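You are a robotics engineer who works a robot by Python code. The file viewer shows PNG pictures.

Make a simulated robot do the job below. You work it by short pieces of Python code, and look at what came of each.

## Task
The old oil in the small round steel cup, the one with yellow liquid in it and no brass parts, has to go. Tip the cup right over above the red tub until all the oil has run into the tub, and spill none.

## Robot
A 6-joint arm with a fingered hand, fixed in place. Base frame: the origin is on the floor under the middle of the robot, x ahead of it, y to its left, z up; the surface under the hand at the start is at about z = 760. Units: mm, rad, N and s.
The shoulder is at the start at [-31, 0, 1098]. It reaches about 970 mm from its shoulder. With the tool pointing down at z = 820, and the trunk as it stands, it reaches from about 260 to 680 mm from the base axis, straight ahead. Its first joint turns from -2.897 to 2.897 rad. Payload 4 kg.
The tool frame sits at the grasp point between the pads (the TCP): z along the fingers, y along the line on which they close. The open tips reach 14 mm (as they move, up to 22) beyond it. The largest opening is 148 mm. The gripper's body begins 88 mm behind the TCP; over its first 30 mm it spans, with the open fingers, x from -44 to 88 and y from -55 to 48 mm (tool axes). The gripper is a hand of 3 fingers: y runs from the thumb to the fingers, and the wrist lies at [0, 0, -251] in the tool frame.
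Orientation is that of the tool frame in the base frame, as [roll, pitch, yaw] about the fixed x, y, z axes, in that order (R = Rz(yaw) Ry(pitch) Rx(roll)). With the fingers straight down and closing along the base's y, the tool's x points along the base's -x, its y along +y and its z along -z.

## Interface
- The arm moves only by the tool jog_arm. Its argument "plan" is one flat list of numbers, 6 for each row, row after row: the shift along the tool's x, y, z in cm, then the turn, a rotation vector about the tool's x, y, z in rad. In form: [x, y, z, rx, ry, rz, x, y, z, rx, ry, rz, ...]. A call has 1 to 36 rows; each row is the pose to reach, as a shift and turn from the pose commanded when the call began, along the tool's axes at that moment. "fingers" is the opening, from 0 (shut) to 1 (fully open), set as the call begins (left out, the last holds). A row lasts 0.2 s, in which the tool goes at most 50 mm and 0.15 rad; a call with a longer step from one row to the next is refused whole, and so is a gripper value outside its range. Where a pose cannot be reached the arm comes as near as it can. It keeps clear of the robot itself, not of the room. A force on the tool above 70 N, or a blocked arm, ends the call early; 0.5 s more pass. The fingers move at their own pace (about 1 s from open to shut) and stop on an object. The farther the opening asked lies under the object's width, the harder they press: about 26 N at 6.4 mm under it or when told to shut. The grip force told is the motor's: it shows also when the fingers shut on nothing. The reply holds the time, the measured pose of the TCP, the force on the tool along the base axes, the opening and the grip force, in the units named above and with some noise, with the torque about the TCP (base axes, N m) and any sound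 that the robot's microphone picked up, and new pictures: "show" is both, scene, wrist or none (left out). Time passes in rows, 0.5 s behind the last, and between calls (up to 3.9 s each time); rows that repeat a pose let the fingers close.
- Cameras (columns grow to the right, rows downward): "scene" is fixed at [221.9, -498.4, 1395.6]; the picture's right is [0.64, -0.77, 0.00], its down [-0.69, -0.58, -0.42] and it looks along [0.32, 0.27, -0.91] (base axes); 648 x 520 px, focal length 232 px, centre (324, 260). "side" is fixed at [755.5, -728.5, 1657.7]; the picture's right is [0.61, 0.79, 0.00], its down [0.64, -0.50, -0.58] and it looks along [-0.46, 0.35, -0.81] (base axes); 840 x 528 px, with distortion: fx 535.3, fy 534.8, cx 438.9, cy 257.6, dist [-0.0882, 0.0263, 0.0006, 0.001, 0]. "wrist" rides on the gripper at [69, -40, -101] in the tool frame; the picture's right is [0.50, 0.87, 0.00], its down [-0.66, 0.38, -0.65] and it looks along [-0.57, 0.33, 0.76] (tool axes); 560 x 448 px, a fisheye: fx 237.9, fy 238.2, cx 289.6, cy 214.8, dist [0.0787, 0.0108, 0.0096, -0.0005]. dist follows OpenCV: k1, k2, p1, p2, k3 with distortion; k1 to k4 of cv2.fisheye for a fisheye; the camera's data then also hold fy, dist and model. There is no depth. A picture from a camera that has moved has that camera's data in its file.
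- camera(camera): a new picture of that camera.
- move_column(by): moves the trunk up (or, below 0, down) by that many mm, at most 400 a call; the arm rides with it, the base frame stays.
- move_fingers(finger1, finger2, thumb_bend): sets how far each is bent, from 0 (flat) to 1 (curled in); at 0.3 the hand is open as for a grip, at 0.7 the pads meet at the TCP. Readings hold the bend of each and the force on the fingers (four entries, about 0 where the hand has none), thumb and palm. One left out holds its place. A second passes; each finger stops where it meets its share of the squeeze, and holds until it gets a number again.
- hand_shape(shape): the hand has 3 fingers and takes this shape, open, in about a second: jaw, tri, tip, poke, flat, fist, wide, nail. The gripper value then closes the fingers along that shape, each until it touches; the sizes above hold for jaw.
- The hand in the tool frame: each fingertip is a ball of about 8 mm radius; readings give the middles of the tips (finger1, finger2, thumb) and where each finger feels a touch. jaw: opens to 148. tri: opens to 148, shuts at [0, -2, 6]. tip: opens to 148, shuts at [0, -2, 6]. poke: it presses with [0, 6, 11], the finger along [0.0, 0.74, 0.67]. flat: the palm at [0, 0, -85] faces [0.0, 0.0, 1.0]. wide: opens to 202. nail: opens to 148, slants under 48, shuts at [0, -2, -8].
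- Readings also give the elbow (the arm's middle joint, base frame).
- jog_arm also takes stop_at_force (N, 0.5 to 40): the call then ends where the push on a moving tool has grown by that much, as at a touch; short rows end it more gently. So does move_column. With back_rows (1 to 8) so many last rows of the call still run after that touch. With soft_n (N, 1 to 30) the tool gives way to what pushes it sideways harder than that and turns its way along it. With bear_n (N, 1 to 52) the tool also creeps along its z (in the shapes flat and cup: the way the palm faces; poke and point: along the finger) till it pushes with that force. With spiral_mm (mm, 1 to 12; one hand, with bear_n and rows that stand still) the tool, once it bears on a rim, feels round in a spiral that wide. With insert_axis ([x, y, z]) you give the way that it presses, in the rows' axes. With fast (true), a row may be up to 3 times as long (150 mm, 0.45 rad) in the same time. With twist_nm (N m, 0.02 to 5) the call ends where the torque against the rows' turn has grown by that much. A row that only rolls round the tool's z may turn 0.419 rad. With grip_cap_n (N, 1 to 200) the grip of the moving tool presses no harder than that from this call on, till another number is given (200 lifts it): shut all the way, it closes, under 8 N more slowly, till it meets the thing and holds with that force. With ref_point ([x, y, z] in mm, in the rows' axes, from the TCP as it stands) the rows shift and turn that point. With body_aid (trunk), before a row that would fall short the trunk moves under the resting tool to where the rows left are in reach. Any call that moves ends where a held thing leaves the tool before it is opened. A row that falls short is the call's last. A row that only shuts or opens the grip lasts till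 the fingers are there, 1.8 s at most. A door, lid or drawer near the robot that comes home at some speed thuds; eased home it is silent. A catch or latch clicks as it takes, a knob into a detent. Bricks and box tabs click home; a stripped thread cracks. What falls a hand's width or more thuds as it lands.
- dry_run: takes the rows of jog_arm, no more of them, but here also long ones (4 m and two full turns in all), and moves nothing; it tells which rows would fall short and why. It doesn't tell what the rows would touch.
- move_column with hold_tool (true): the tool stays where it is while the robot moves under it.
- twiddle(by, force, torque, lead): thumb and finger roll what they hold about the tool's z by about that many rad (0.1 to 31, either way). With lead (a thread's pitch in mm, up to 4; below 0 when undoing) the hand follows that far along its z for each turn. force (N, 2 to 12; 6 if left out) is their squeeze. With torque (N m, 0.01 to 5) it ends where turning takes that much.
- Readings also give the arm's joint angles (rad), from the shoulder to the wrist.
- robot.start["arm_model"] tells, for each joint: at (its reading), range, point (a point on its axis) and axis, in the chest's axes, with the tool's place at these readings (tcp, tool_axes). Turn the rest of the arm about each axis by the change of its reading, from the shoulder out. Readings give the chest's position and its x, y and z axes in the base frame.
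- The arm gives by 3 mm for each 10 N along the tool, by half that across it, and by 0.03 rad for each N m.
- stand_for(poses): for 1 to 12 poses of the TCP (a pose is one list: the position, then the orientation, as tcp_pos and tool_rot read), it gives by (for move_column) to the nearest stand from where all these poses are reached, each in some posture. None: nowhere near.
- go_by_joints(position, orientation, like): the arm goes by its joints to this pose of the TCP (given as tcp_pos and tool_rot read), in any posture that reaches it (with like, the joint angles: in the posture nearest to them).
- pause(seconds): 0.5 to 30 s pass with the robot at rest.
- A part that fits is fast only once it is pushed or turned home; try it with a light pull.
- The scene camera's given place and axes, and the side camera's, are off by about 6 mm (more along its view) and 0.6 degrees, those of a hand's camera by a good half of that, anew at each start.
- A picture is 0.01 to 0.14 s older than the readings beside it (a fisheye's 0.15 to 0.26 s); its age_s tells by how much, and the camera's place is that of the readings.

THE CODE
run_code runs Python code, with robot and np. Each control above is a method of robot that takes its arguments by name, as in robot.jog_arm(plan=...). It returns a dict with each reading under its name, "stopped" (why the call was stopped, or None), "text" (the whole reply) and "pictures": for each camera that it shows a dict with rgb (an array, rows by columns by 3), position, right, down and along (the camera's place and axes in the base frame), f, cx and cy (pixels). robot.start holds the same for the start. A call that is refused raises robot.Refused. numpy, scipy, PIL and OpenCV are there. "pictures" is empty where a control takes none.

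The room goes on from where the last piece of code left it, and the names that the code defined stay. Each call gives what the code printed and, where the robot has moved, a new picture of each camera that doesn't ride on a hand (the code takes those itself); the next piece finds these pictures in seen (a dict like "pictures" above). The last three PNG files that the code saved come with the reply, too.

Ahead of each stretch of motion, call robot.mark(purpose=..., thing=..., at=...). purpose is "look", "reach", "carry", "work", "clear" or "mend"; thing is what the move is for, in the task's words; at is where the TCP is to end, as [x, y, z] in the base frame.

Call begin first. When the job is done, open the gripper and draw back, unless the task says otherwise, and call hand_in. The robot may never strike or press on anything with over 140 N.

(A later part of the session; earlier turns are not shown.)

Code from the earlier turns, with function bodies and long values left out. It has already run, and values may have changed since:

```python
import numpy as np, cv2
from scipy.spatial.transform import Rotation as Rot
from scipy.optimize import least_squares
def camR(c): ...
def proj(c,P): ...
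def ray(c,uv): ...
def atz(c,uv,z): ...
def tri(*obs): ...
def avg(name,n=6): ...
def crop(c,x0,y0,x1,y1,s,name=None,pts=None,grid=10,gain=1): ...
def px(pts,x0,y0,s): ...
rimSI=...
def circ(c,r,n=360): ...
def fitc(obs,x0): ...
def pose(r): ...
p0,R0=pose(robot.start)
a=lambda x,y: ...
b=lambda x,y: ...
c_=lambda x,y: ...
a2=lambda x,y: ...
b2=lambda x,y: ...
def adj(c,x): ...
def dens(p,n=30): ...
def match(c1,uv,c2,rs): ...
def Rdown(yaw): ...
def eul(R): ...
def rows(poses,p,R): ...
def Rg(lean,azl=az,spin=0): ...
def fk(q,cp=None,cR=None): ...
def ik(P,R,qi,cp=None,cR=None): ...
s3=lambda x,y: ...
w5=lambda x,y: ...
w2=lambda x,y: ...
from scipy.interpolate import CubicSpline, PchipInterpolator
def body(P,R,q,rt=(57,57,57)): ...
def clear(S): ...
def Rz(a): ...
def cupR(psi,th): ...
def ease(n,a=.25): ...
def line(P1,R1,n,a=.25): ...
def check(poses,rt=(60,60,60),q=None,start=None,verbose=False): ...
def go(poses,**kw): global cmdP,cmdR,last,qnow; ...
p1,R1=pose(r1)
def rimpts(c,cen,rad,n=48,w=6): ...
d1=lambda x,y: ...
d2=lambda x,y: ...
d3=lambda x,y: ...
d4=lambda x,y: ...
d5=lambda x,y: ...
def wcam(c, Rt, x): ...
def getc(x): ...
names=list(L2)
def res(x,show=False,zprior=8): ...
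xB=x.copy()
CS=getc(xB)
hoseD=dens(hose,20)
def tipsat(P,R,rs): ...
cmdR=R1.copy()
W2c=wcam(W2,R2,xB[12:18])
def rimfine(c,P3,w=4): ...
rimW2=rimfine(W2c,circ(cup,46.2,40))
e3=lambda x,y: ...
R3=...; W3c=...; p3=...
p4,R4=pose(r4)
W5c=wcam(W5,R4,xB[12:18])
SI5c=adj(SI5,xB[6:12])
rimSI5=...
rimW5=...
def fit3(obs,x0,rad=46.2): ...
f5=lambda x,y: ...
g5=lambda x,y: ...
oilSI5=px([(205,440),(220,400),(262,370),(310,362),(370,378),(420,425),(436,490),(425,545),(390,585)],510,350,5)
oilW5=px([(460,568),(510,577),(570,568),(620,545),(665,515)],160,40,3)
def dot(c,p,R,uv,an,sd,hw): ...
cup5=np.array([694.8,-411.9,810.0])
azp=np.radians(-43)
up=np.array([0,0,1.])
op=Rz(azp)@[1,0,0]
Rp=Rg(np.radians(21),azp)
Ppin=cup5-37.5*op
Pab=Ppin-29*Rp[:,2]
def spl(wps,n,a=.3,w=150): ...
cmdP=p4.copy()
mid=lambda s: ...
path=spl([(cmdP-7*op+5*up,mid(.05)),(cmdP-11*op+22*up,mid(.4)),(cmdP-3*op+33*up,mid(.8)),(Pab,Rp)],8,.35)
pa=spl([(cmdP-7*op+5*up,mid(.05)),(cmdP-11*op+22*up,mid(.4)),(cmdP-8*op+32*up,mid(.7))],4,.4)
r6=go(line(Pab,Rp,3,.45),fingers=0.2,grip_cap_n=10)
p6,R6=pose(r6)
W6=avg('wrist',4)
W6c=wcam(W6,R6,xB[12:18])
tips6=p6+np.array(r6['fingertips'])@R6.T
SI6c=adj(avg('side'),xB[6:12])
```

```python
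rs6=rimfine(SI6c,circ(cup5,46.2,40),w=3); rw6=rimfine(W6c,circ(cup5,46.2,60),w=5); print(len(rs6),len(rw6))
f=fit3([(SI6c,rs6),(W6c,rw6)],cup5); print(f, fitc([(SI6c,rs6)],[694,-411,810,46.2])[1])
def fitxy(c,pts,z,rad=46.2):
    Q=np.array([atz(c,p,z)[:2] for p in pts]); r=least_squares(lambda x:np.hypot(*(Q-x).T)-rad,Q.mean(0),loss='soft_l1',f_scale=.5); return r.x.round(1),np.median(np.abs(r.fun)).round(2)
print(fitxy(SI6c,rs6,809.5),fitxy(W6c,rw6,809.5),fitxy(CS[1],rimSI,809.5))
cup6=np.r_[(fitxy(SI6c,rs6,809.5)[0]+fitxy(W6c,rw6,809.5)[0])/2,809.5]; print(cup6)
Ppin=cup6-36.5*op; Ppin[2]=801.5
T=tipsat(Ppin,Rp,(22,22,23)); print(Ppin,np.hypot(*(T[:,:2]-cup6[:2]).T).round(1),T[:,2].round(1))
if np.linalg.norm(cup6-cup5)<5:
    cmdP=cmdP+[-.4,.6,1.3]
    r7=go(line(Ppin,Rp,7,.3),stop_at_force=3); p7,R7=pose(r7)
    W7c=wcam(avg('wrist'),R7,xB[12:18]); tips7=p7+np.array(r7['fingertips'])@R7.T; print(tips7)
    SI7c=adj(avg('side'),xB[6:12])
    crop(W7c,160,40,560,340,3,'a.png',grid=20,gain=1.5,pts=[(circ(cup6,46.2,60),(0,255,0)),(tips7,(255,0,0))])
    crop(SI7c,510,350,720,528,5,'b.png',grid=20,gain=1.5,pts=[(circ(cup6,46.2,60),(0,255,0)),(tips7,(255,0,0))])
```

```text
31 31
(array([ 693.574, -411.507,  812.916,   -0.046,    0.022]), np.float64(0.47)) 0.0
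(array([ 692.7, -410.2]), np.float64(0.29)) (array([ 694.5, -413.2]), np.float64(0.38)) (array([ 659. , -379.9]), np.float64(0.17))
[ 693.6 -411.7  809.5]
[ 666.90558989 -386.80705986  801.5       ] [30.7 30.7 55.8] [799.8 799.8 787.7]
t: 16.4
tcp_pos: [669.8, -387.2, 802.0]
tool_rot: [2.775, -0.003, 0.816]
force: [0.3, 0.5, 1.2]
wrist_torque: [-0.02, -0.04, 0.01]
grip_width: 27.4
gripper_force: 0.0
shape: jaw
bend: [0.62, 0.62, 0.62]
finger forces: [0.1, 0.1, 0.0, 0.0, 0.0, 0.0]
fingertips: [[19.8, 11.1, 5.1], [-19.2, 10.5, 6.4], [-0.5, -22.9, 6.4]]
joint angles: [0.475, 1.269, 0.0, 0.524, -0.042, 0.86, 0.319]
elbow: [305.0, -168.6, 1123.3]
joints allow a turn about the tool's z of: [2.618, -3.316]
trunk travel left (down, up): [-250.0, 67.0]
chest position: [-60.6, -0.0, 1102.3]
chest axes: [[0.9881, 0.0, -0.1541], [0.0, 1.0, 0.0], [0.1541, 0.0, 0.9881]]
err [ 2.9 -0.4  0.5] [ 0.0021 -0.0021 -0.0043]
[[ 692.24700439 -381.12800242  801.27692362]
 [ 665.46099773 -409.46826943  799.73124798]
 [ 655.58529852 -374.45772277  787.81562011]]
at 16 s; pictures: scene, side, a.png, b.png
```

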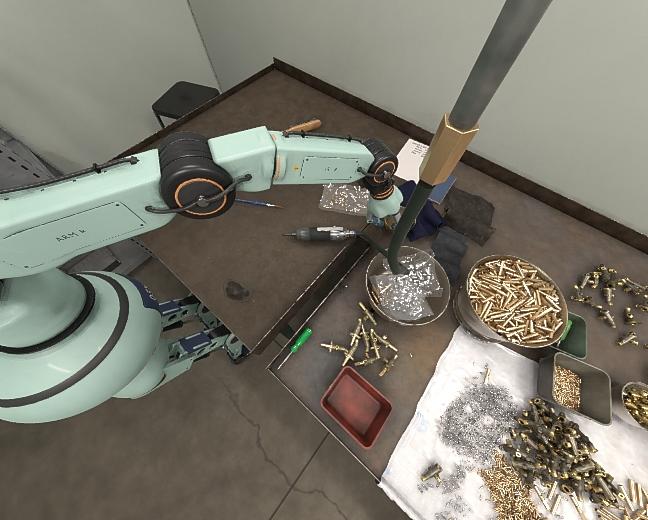

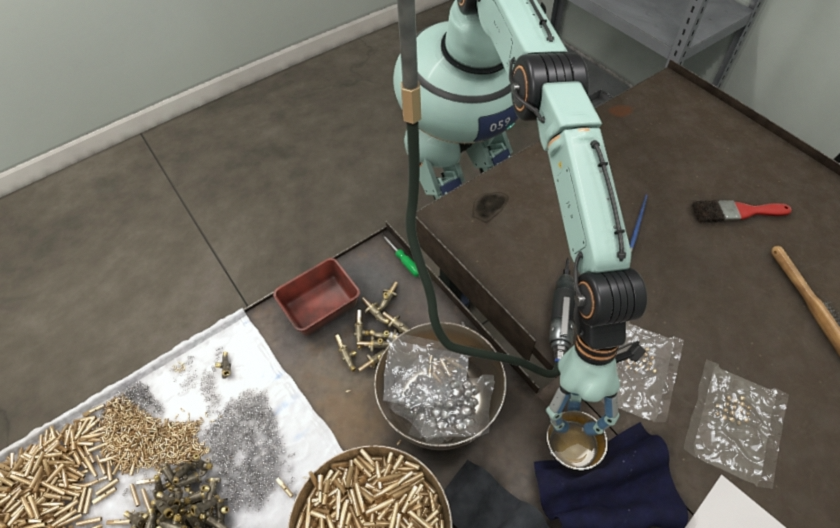

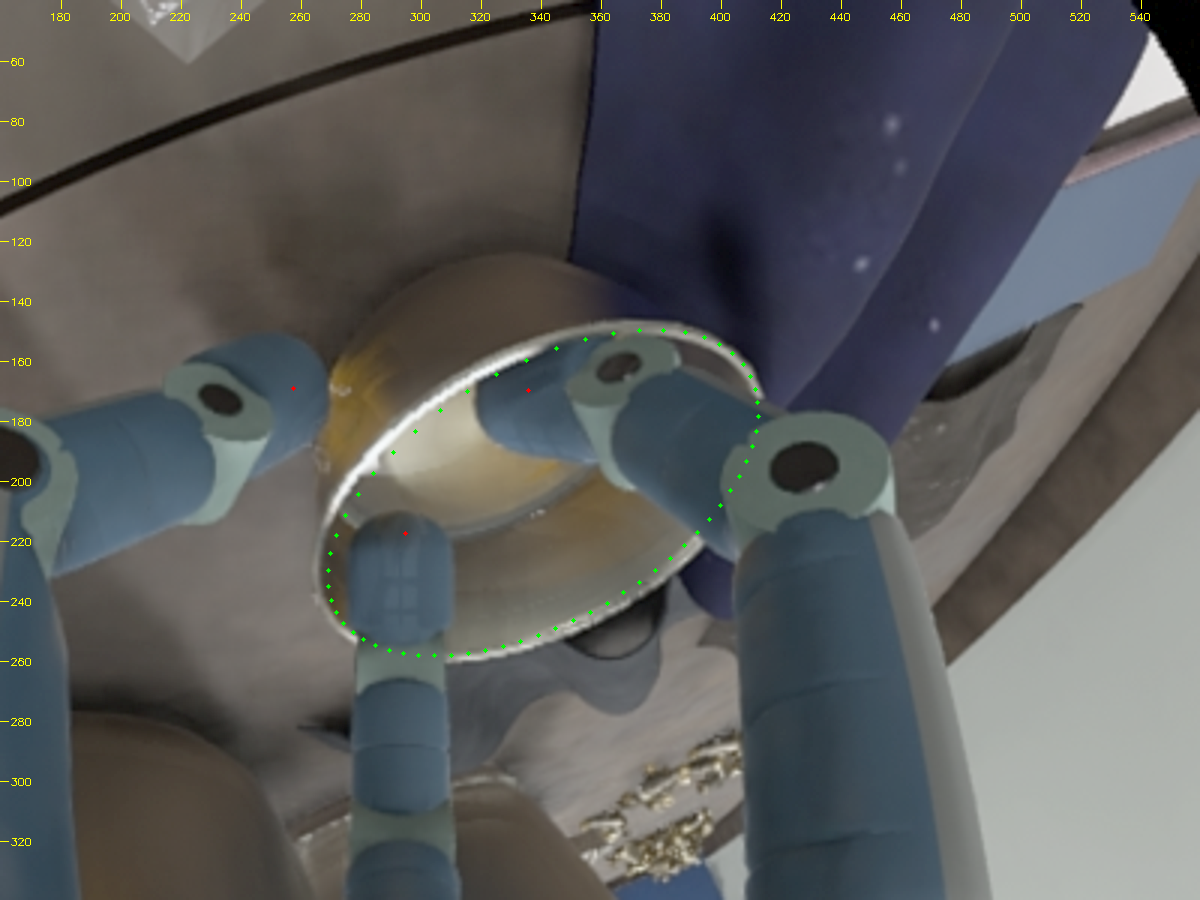

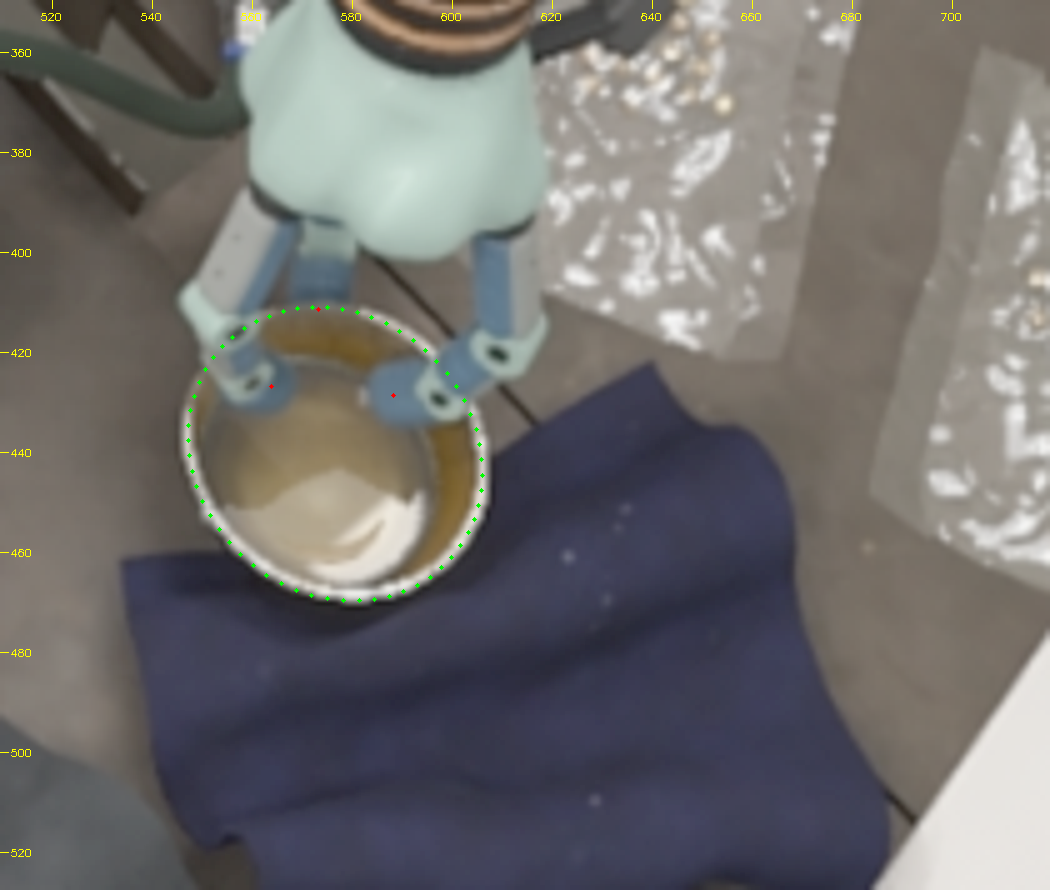

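```python
r8=go(line(cmdP-2.5*op,cmdR,3,.4),fingers=0.0,grip_cap_n=10); p8,R8=pose(r8)
W8c=wcam(avg('wrist',8),R8,xB[12:18]);W8c=wcam(avg('wrist',4),R8,xB[12:18]); tips8=p8+np.array(r8['fingertips'])@R8.T; print(tips8)
SI8c=adj(avg('side'),xB[6:12])
crop(W8c,160,40,560,340,3,'a.png',grid=20,gain=1.5,pts=[(circ(cup6,46.2,60),(0,255,0)),(tips8,(255,0,0))])
crop(SI8c,510,350,720,528,5,'b.png',grid=20,gain=1.5,pts=[(circ(cup6,46.2,60),(0,255,0)),(tips8,(255,0,0))])
```

```text
t: 18.1
tcp_pos: [666.7, -385.7, 801.2]
tool_rot: [2.776, -0.002, 0.815]
force: [0.6, -0.4, -0.6]
wrist_torque: [0.04, -0.01, -0.02]
grip_width: 1.8
gripper_force: 9.5
shape: jaw
bend: [0.7, 0.7, 0.67]
finger forces: [0.1, 0.0, 0.0, 0.1, 1.9, 0.1]
fingertips: [[6.6, 3.3, 7.5], [-6.2, 3.0, 6.7], [0.2, -13.8, 5.9]]
touch: [-, -, [-0.5, -6.6, 7.3]]
joint angles: [0.475, 1.248, 0.0, 0.569, -0.042, 0.834, 0.321]
elbow: [303.9, -169.8, 1130.7]
joints allow a turn about the tool's z of: [2.618, -3.316]
trunk travel left (down, up): [-250.0, 67.0]
chest position: [-60.7, 0.1, 1102.3]
chest axes: [[0.9881, 0.0, -0.1541], [0.0, 1.0, -0.0001], [0.1541, 0.0001, 0.9881]]
err [ 1.6 -0.6 -0.3] [ 0.0021 -0.0007 -0.0053]
[[ 675.42872654 -384.84132702  795.38863065]
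 [ 666.23673023 -393.76880522  796.00290817]
 [ 659.00754918 -378.14647197  790.75680055]]
at 18 s; pictures: scene, side, a.png, b.png
```

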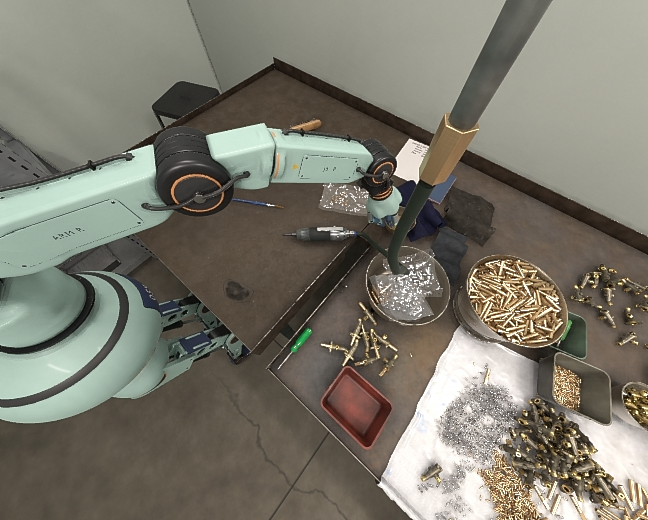

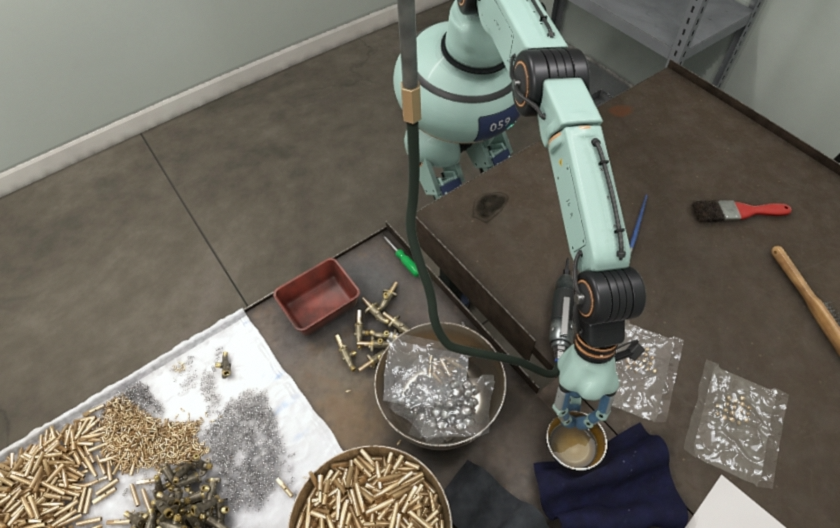

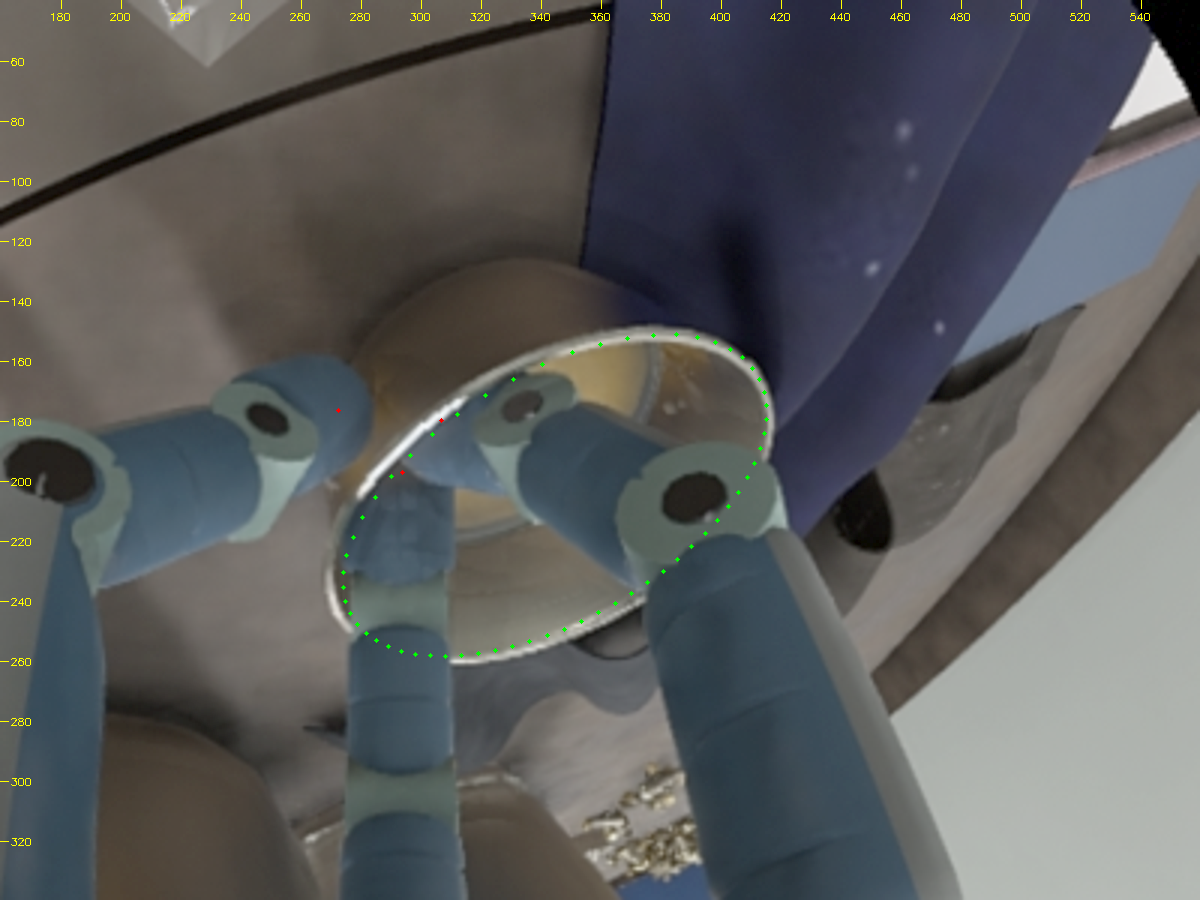

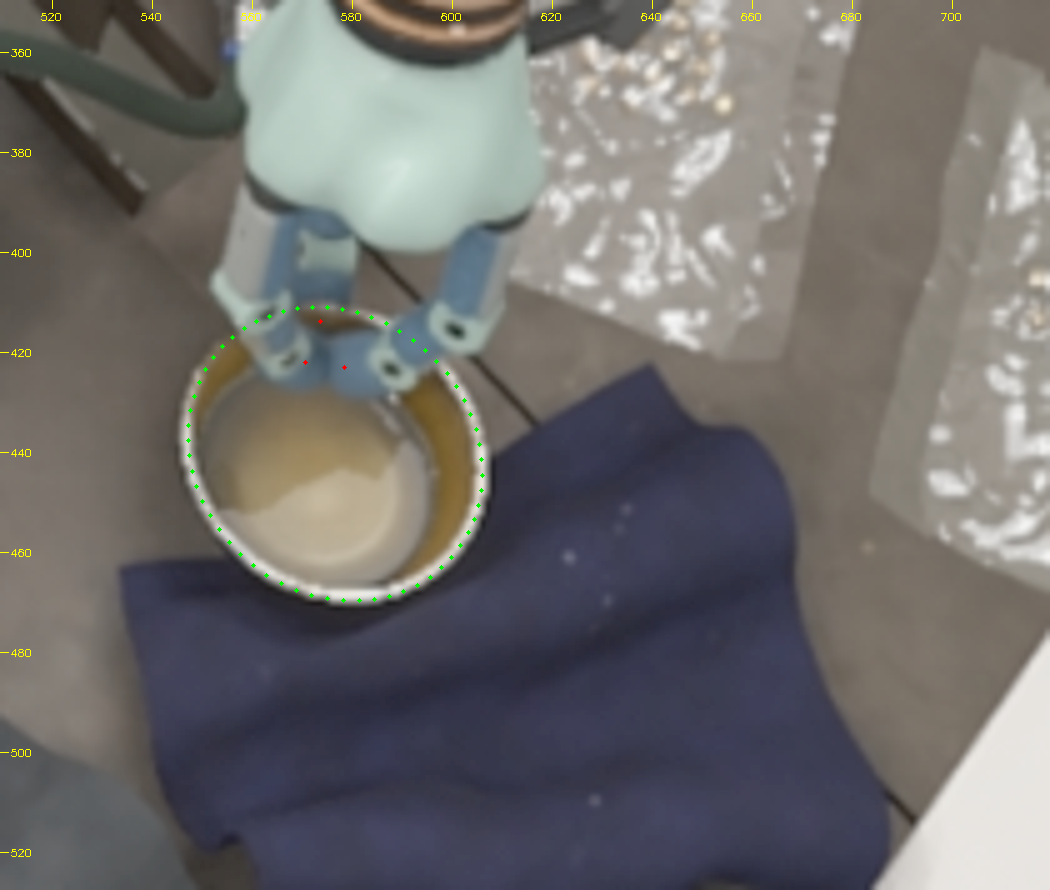

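```python
Pd=cmdP-65*op+[0,0,1.0]
path=line(Pd,cmdR,15,.2); check(path,(8,8,10))
robot.mark(purpose='mend',thing='small round steel cup, slid back into reach',at=[float(v) for v in Pd])
r9=go(path,stop_at_force=6); p9,R9=pose(r9)
W9c=wcam(avg('wrist',4),R9,xB[12:18]);W9c=wcam(avg('wrist',4),R9,xB[12:18]); tips9=p9+np.array(r9['fingertips'])@R9.T; print(tips9)
SI9c=adj(avg('side'),xB[6:12]); cg=cup6-64*op
crop(W9c,120,40,520,340,3,'a.png',grid=20,gain=1.5,pts=[(circ(cg,46.2,60),(0,255,0)),(tips9,(255,0,0))])
crop(SI9c,510,330,720,528,5,'b.png',grid=20,gain=1.5,pts=[(circ(cg,46.2,60),(0,255,0)),(tips9,(255,0,0))])
```

```text
n 15 max step [5.417 0.   ] clear [150.  64.  48. 101.   9.] ikerr 0.0 
 qmin [ 0.45  0.98  0.    0.59 -0.09  0.54  0.32] qmax [ 0.47  1.24  0.    1.13 -0.05  0.82  0.39] dq [0.   0.03 0.   0.06 0.   0.03 0.01]
t: 21.5
tcp_pos: [619.1, -341.3, 802.0]
tool_rot: [2.776, -0.002, 0.815]
force: [1.0, 0.2, -0.3]
wrist_torque: [0.03, -0.01, -0.02]
grip_width: 4.6
gripper_force: 9.8
shape: jaw
bend: [0.71, 0.71, 0.66]
finger forces: [0.1, 0.0, 0.0, 0.0, 8.1, 0.0]
fingertips: [[6.6, 2.2, 5.9], [-4.5, 0.4, 6.5], [-0.4, -13.4, 4.5]]
touch: [-, -, [-0.2, -7.0, 6.3]]
joint angles: [0.447, 0.991, 0.0, 1.121, -0.087, 0.543, 0.393]
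elbow: [294.6, -142.2, 1220.8]
joints allow a turn about the tool's z of: [2.618, -3.316]
trunk travel left (down, up): [-250.0, 67.0]
chest position: [-60.6, -0.0, 1102.2]
chest axes: [[0.988, 0.0, -0.1542], [0.0, 1.0, 0.0], [0.1542, 0.0, 0.988]]
err [ 1.6 -0.5 -0.5] [ 0.0021 -0.0007 -0.0053]
[[ 626.66335902 -339.34601481  797.2896346 ]
 [ 617.98464776 -346.41614723  796.06358467]
 [ 610.90166242 -334.09815399  793.00607566]]
at 22 s; pictures: scene, side, a.png, b.png
```

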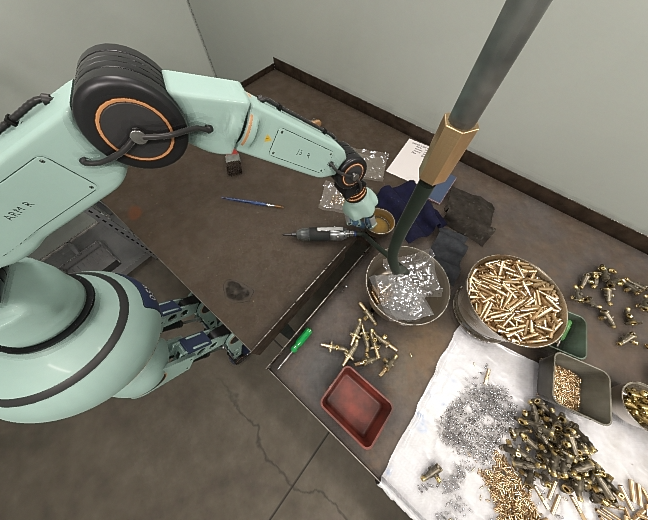

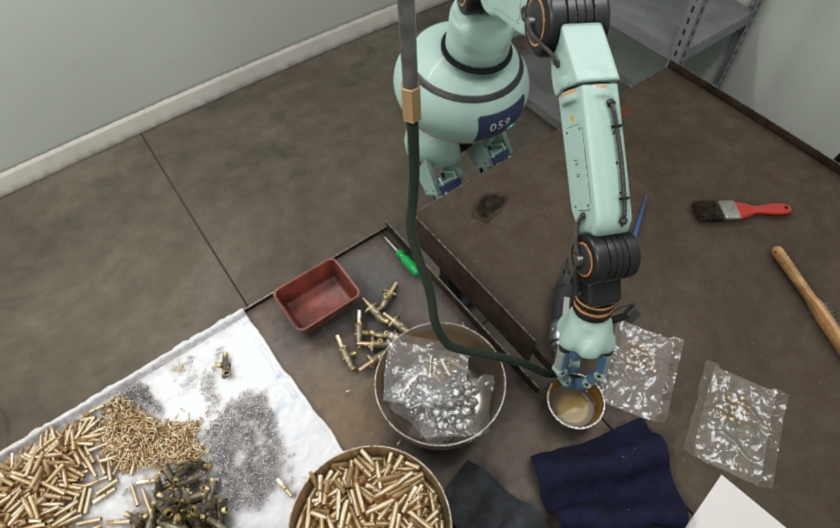

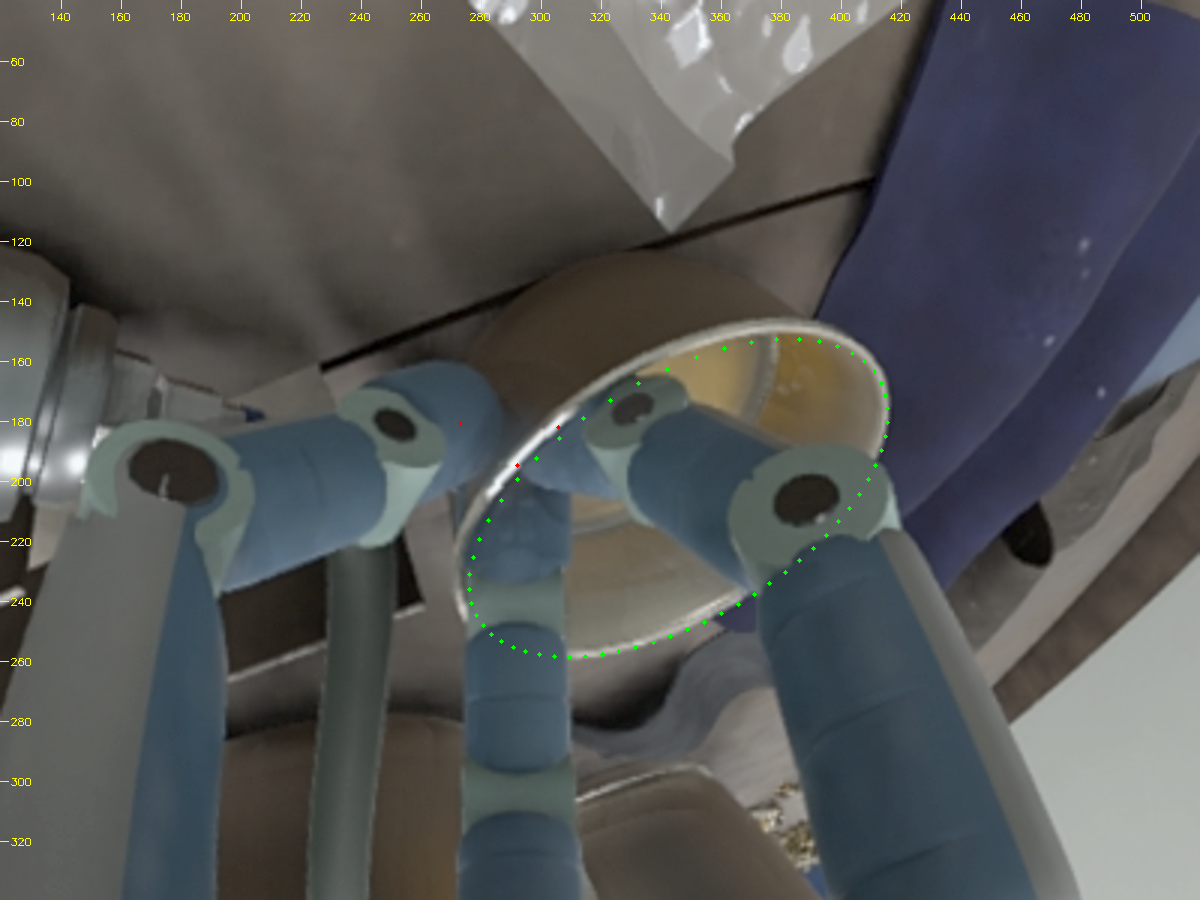

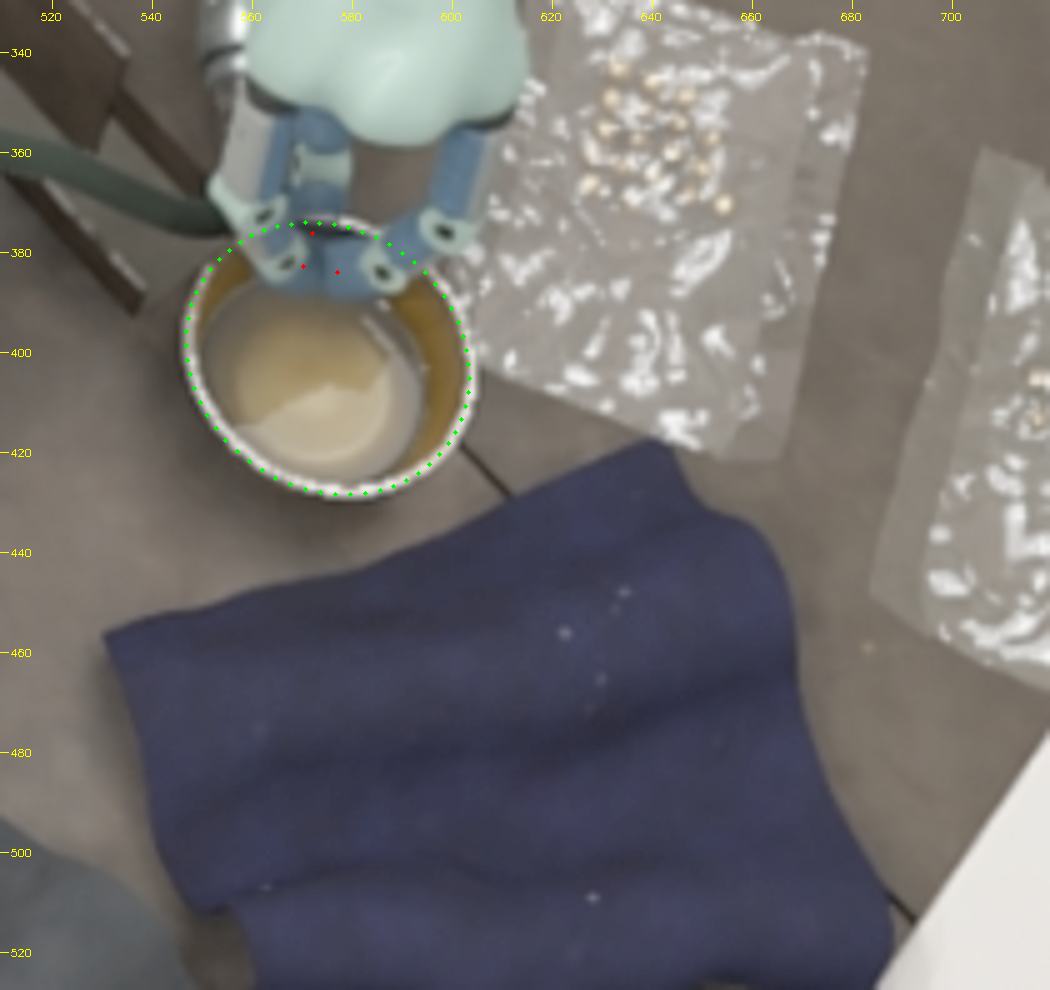

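```python
def fing(P,R,r):
    rr=[10,23,51,66,82]; j2=(np.interp(r,rr,[44.9,50.3,66.7,68.4,65.8]),np.interp(r,rr,[-42,-43,-50,-53,-51])); j3=(np.interp(r,rr,[23.3,38,58.3,69,78]),np.interp(r,rr,[-15,-13,-17,-18.5,-19.7]))
    pl=dens(np.array([(r,6),j3,j2,(32,-95)]),6); o=[]
    for an in (30,150,-90):
        e=np.array([np.cos(np.radians(an)),np.sin(np.radians(an)),0]); o.append([P+R@(e*a_+[0,0,z]) for a_,z in pl])
    return np.array(o)
def cupdist(F,c):
    rho=np.hypot(F[...,0]-c[0],F[...,1]-c[1]); z=F[...,2]-c[2]; A=np.array([46.2,0]);B=np.array([33,-44.]); Q=np.stack([rho,z],-1); t=np.clip((Q-A)@(B-A)/((B-A)@(B-A)),0,1)
    return np.linalg.norm(Q-(A+t[...,None]*(B-A)),axis=-1)-1-8
rs9=rimfine(SI9c,circ(cg,46.2,40),w=3); print(fitxy(SI9c,rs9,809.5))
cup9=np.r_[fitxy(SI9c,rs9,809.5)[0],809.5]
azg=np.radians(-48); og=Rz(azg)@[1,0,0]; Rgr=Rg(np.radians(15),azg)
Pg=cup9+2.7*og; Pg[2]=797.5
Pab=Pg-38*Rgr[:,2]
cmdP=cmdP+[1.0,-.3,0]
midR=lambda s:Rot.from_rotvec(s*Rot.from_matrix(Rgr@cmdR.T).as_rotvec()).as_matrix()@cmdR
pa=spl([(cmdP+1.5*op-1*up,cmdR),(cmdP-3*op+15*up,cmdR),(cmdP-3*op+34*up,midR(.2))],5,.4)
for P,R in pa: print(P.round(1),cupdist(fing(P,R,18),cup9).min(1).round(1))
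sv=(cmdP,cmdR); cmdP,cmdR=pa[-1]
pb=spl([(cmdP+10*op+6*up,Rot.from_rotvec(.5*Rot.from_matrix(Rgr@cmdR.T).as_rotvec()).as_matrix()@cmdR),(Pab,Rgr)],4,.45)
for P,R in pb: print(P.round(1),[cupdist(fing(P,R,r_),cup9).min().round(1) for r_ in (18,30,45,63)])
cmdP,cmdR=sv
for s in (30,20,10,0): print(s,cupdist(fing(Pg-s*Rgr[:,2],Rgr,63),cup9).min(1).round(1),(np.linalg.norm(fing(Pg-s*Rgr[:,2],Rgr,63).reshape(-1,1,3)-hoseD,axis=2).min()-17).round(1))
for r_ in (55,53,51,49): print(r_,cupdist(fing(Pg,Rgr,r_),cup9).min(1).round(1),fing(Pg,Rgr,r_)[:,0,2].round(1))
print(robot.dry_run(plan=rows(pa+pb+[(Pg,Rgr)],cmdP,cmdR))['text'])
```

```text
(array([ 646.7, -366.1]), np.float64(0.11))
[ 619.6 -342.1  801.5] [3.2 2.  1.2]
[ 617.3 -339.9  810.6] [3.9 3.  1.7]
[ 616.3 -339.   824.1] [8.7 8.  0.5]
[ 616.3 -339.   834.2] [16.6 16.   6.9]
[ 616.3 -339.   836.5] [18.6 18.   8.9]
[ 618.3 -340.9  839.1] [np.float64(10.3), np.float64(14.1), np.float64(22.4), np.float64(25.9)]
[ 627.3 -349.   842.2] [np.float64(13.4), np.float64(10.5), np.float64(16.2), np.float64(27.6)]
[ 638.7 -358.3  837.1] [np.float64(16.3), np.float64(6.9), np.float64(3.1), np.float64(15.8)]
[ 641.9 -360.8  834.2] [np.float64(16.7), np.float64(7.1), np.float64(-1.2), np.float64(11.4)]
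30 [15.3 15.3  9.9] 17.6
20 [ 9.5  9.5 10.2] 14.0
10 [ 8.1  8.1 10.5] 12.1
0 [ 9.7  9.7 10.8] 11.9
55 [2.8 2.8 2.8] [798.8 798.8 777.5]
53 [1.2 1.2 0.8] [798.6 798.6 778. ]
51 [-0.4 -0.4 -1.2] [798.3 798.3 778.5]
49 [-2.1 -2.1 -3.2] [798. 798. 779.]
every row is in reach
fingertips at the last pose, as now bent (base frame): [[656.0, -367.0, 791.0], [647.0, -373.0, 791.0], [641.0, -360.0, 788.0]]
at 22 s; pictures: scene, side
```

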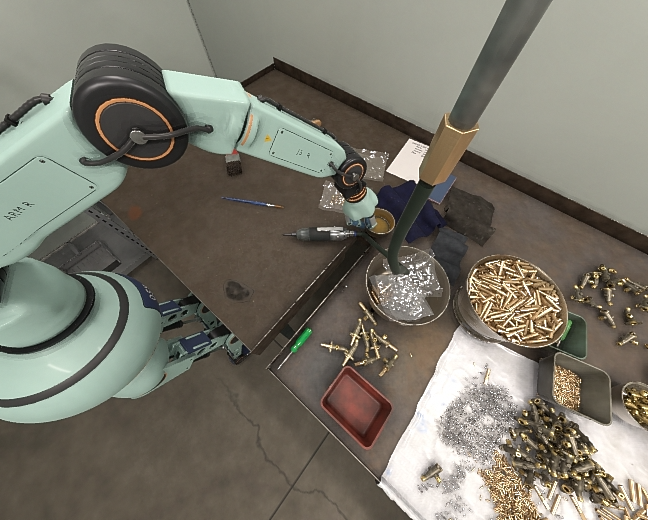

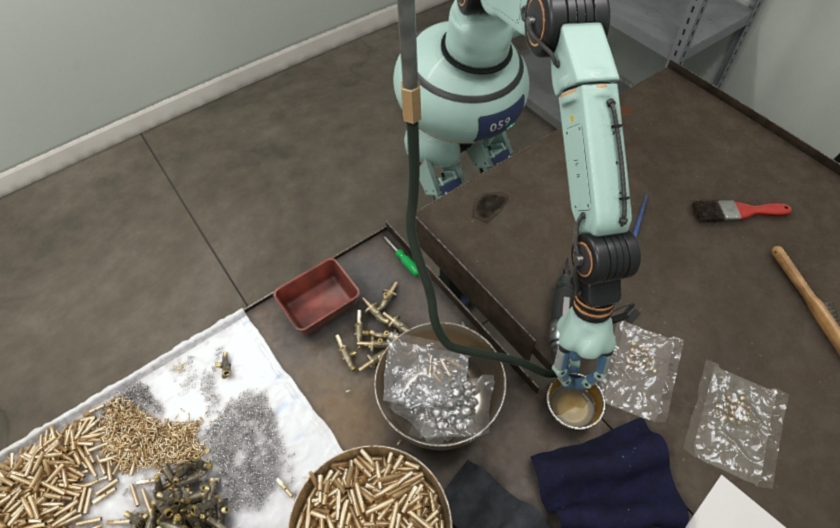

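```python
robot.mark(purpose='mend',thing='small round steel cup, gripped anew round its middle',at=[float(v) for v in Pg])
first=(cmdP+1.0*op-1*up,cmdR.copy())
pa=[first,first]+spl([(cmdP-2*op+10*up,cmdR),(cmdP-6*op+22*up,cmdR),(cmdP-5*op+35*up,midR(.2))],4,.4)
print([cupdist(fing(P,R,20),cup9).min(1).round(1) for P,R in pa])
go(pa,fingers=0.17)
Pab=Pg-42*Rgr[:,2]
pb=spl([(cmdP+12*op+6*up,Rot.from_rotvec(.5*Rot.from_matrix(Rgr@cmdR.T).as_rotvec()).as_matrix()@cmdR),(Pab,Rgr)],5,.45)
r10=go(pb,fingers=0.75); p10,R10=pose(r10)
avg('wrist',3); W10c=wcam(avg('wrist',5),R10,xB[12:18]); tips10=p10+np.array(r10['fingertips'])@R10.T; print(tips10)
SI10c=adj(avg('side'),xB[6:12])
rs=rimfine(SI10c,circ(cup9,46.2,40),w=3); rw=rimfine(W10c,circ(cup9,46.2,60),w=6); print(len(rs),len(rw),fitxy(SI10c,rs,809),fitxy(W10c,rw,809),fit3([(SI10c,rs),(W10c,rw)],cup9))
crop(W10c,100,40,500,340,3,'a.png',grid=20,gain=1.5,pts=[(circ(cup9,46.2,60),(0,255,0)),(tips10,(255,0,0))])
crop(SI10c,510,330,720,528,5,'b.png',grid=20,gain=1.5,pts=[(circ(cup9,46.2,60),(0,255,0)),(tips10,(255,0,0))])
```

```text
[array([2.4, 1.2, 3.7]), array([2.4, 1.2, 3.7]), array([3.2, 2.2, 3.8]), array([4.9, 4.3, 4.2]), array([15.4, 14.8,  9. ]), array([19.1, 18.5, 11.5])]
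t: 23.3
tcp_pos: [615.5, -338.6, 836.5]
tool_rot: [2.795, 0.0, 0.802]
force: [0.0, 0.6, -0.7]
wrist_torque: [-0.03, 0.0, -0.01]
grip_width: 26.0
gripper_force: 0.0
shape: jaw
bend: [0.63, 0.63, 0.63]
finger forces: [0.0, 0.0, 0.0, 0.1, 0.1, 0.0]
fingertips: [[17.6, 10.5, 5.7], [-17.5, 10.3, 6.4], [-0.4, -19.3, 6.7]]
joint angles: [0.447, 0.929, 0.0, 1.134, -0.082, 0.613, 0.398]
elbow: [289.3, -140.5, 1246.2]
joints allow a turn about the tool's z of: [2.618, -3.316]
trunk travel left (down, up): [-250.0, 67.0]
chest position: [-60.4, -0.0, 1102.3]
chest axes: [[0.988, 0.0, -0.1543], [0.0, 1.0, 0.0], [0.1543, -0.0001, 0.988]]
err [ 0.6 -0.9 -1. ] [-0.0012 -0.0002 -0.0009]
t: 24.6
tcp_pos: [642.3, -359.6, 836.3]
tool_rot: [2.878, -0.004, 0.732]
force: [0.4, -0.5, 0.2]
wrist_torque: [-0.01, -0.03, -0.02]
grip_width: 109.6
gripper_force: 0.0
shape: jaw
bend: [0.4, 0.4, 0.41]
finger forces: [0.0, 0.0, 0.0, 0.1, 0.0, 0.0]
fingertips: [[54.6, 32.3, 5.3], [-53.6, 31.2, 4.8], [0.2, -63.3, 6.3]]
joint angles: [0.463, 1.115, 0.0, 0.716, -0.035, 0.925, 0.407]
elbow: [299.5, -159.9, 1178.4]
joints allow a turn about the tool's z of: [2.618, -3.316]
trunk travel left (down, up): [-250.0, 67.0]
chest position: [-60.7, -0.0, 1102.2]
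chest axes: [[0.9881, 0.0, -0.1541], [0.0, 1.0, 0.0], [0.1541, 0.0, 0.9881]]
err [ 1.1  0.4 -1.8] [ 0.0013 -0.0042 -0.001 ]
[[ 704.66876647 -347.34006122  839.81722478]
 [ 623.38855653 -418.76954712  839.58054857]
 [ 602.76720541 -315.16825588  813.72571671]]
25 60 (array([ 647.1, -366.1]), np.float64(0.11)) (array([ 646.5, -365.9]), np.float64(0.08)) (array([ 646.702, -366.068,  808.765,    0.003,    0.002]), np.float64(0.22))
at 25 s; pictures: scene, side, a.png, b.png
```

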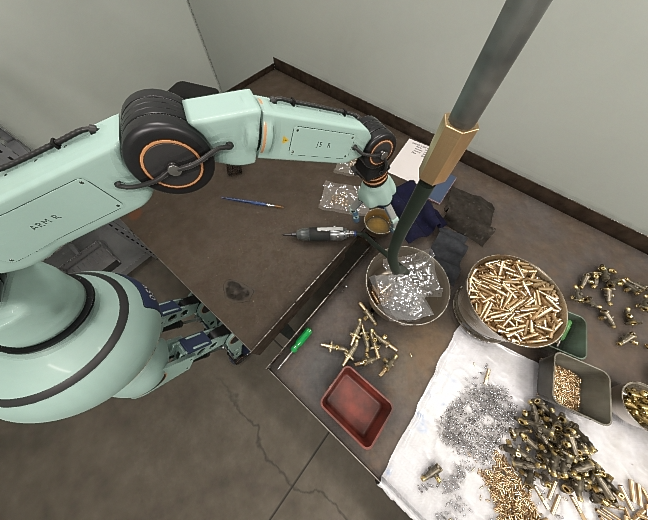

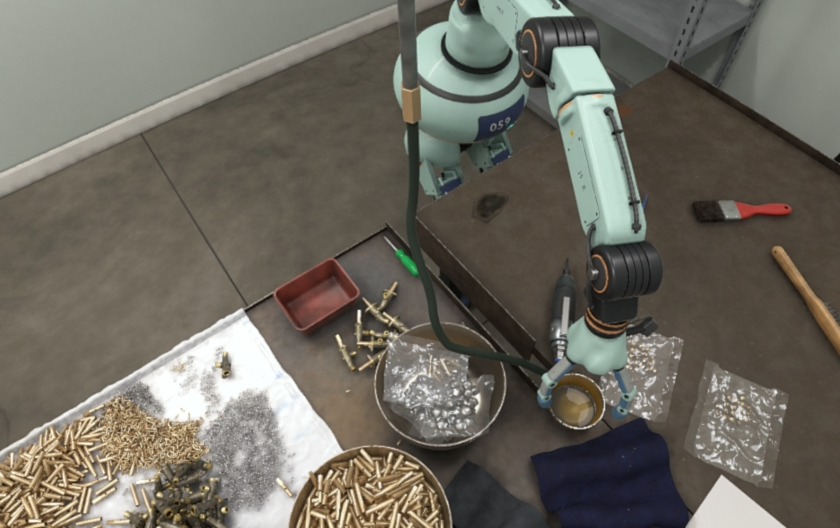

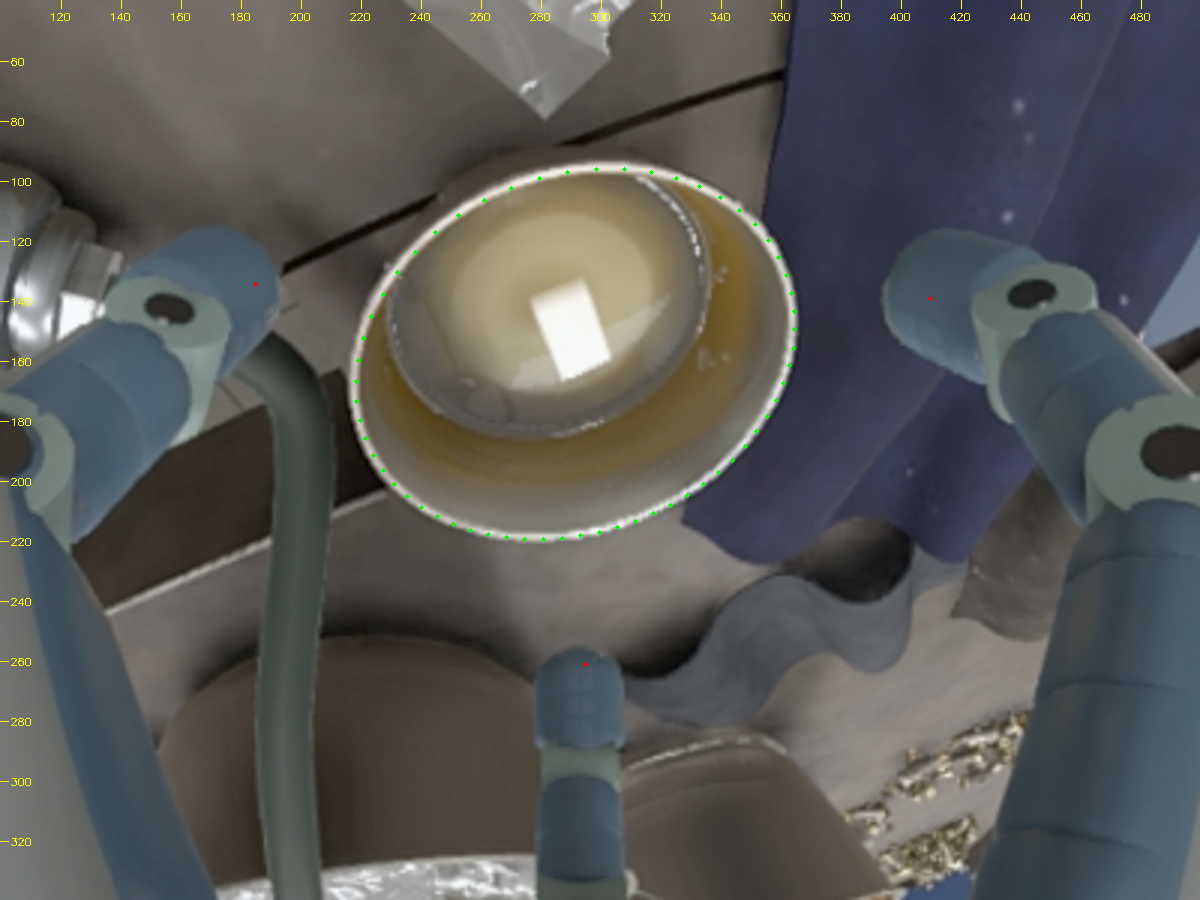

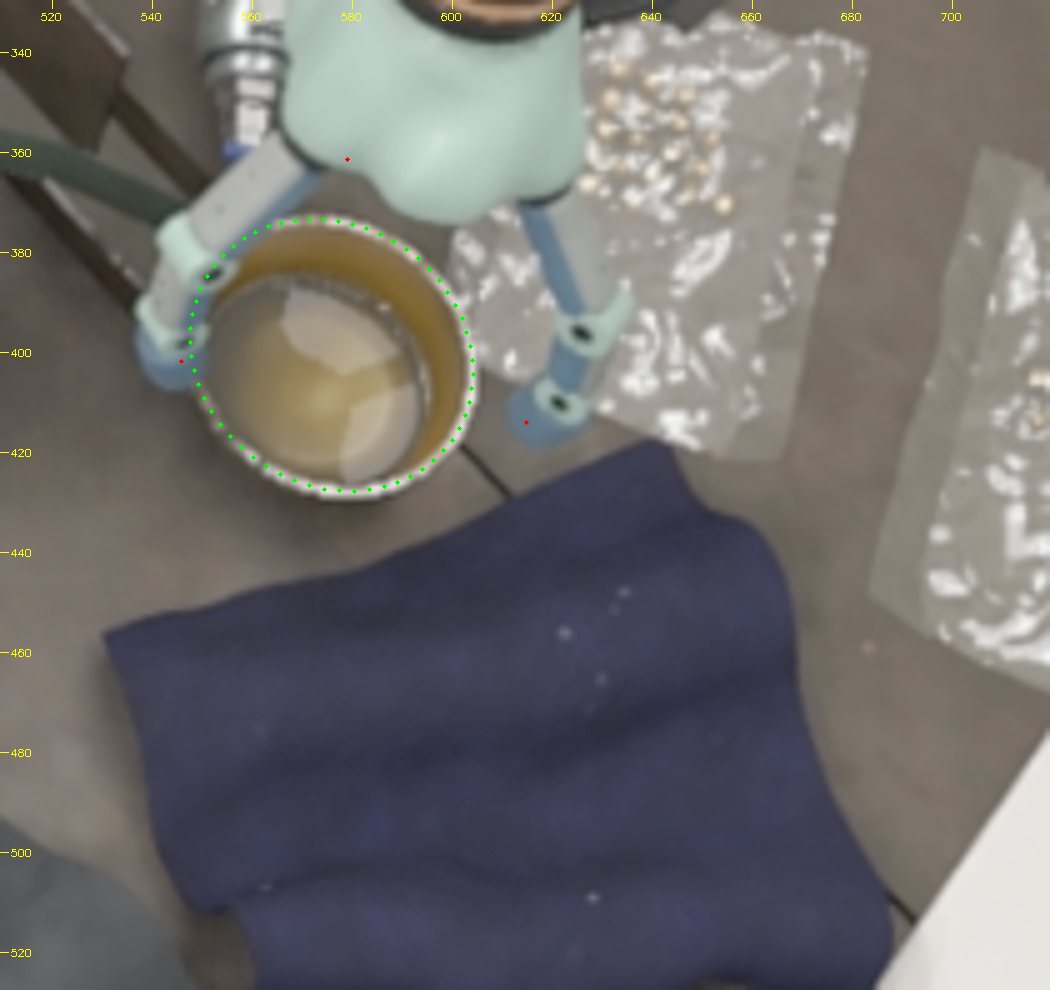

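```python
cup=np.array([646.7,-366.0,808.8]); Pg=cup+2.7*og; Pg[2]=796.8
cmdP=cmdP+[1.0,.2,-.8]
r11=go(line(Pg,Rgr,9,.25),stop_at_force=4); p11,R11=pose(r11)
avg('wrist',2); W11c=wcam(avg('wrist',5),R11,xB[12:18]); tips11=p11+np.array(r11['fingertips'])@R11.T; print(tips11, cupdist(tips11,cup))
rw=rimfine(W11c,circ(cup,46.2,60),w=6); print(len(rw),fitxy(W11c,rw,808.8))
crop(W11c,100,40,500,340,3,'a.png',grid=20,gain=1.5,pts=[(circ(cup,46.2,60),(0,255,0)),(tips11,(255,0,0))])
```

```text
t: 27.1
tcp_pos: [649.2, -367.1, 795.7]
tool_rot: [2.872, -0.004, 0.733]
force: [-0.1, 0.0, -0.6]
wrist_torque: [0.0, -0.02, -0.01]
grip_width: 109.6
gripper_force: 0.1
shape: jaw
bend: [0.4, 0.4, 0.41]
finger forces: [0.1, 0.0, 0.0, 0.1, 0.0, 0.0]
fingertips: [[54.6, 32.3, 5.3], [-53.6, 31.2, 4.8], [0.2, -63.3, 6.3]]
joint angles: [0.464, 1.244, 0.0, 0.569, -0.033, 0.941, 0.403]
elbow: [306.0, -165.7, 1129.4]
joints allow a turn about the tool's z of: [2.618, -3.316]
trunk travel left (down, up): [-250.0, 67.0]
chest position: [-60.7, -0.0, 1102.2]
chest axes: [[0.9881, 0.0, -0.1541], [0.0, 1.0, 0.0], [0.1541, 0.0, 0.9881]]
err [ 0.7  0.9 -1.1] [-0.0031 -0.0082 -0.0001]
[[ 711.54225895 -354.76307619  799.41255436]
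 [ 630.3327674  -426.27292885  799.16872103]
 [ 609.71519964 -322.80831552  772.76929512]] [12.47920554  9.33764746 11.56661735]
54 (array([ 647.5, -366.1]), np.float64(0.21))
at 27 s; pictures: scene, side, a.png
```

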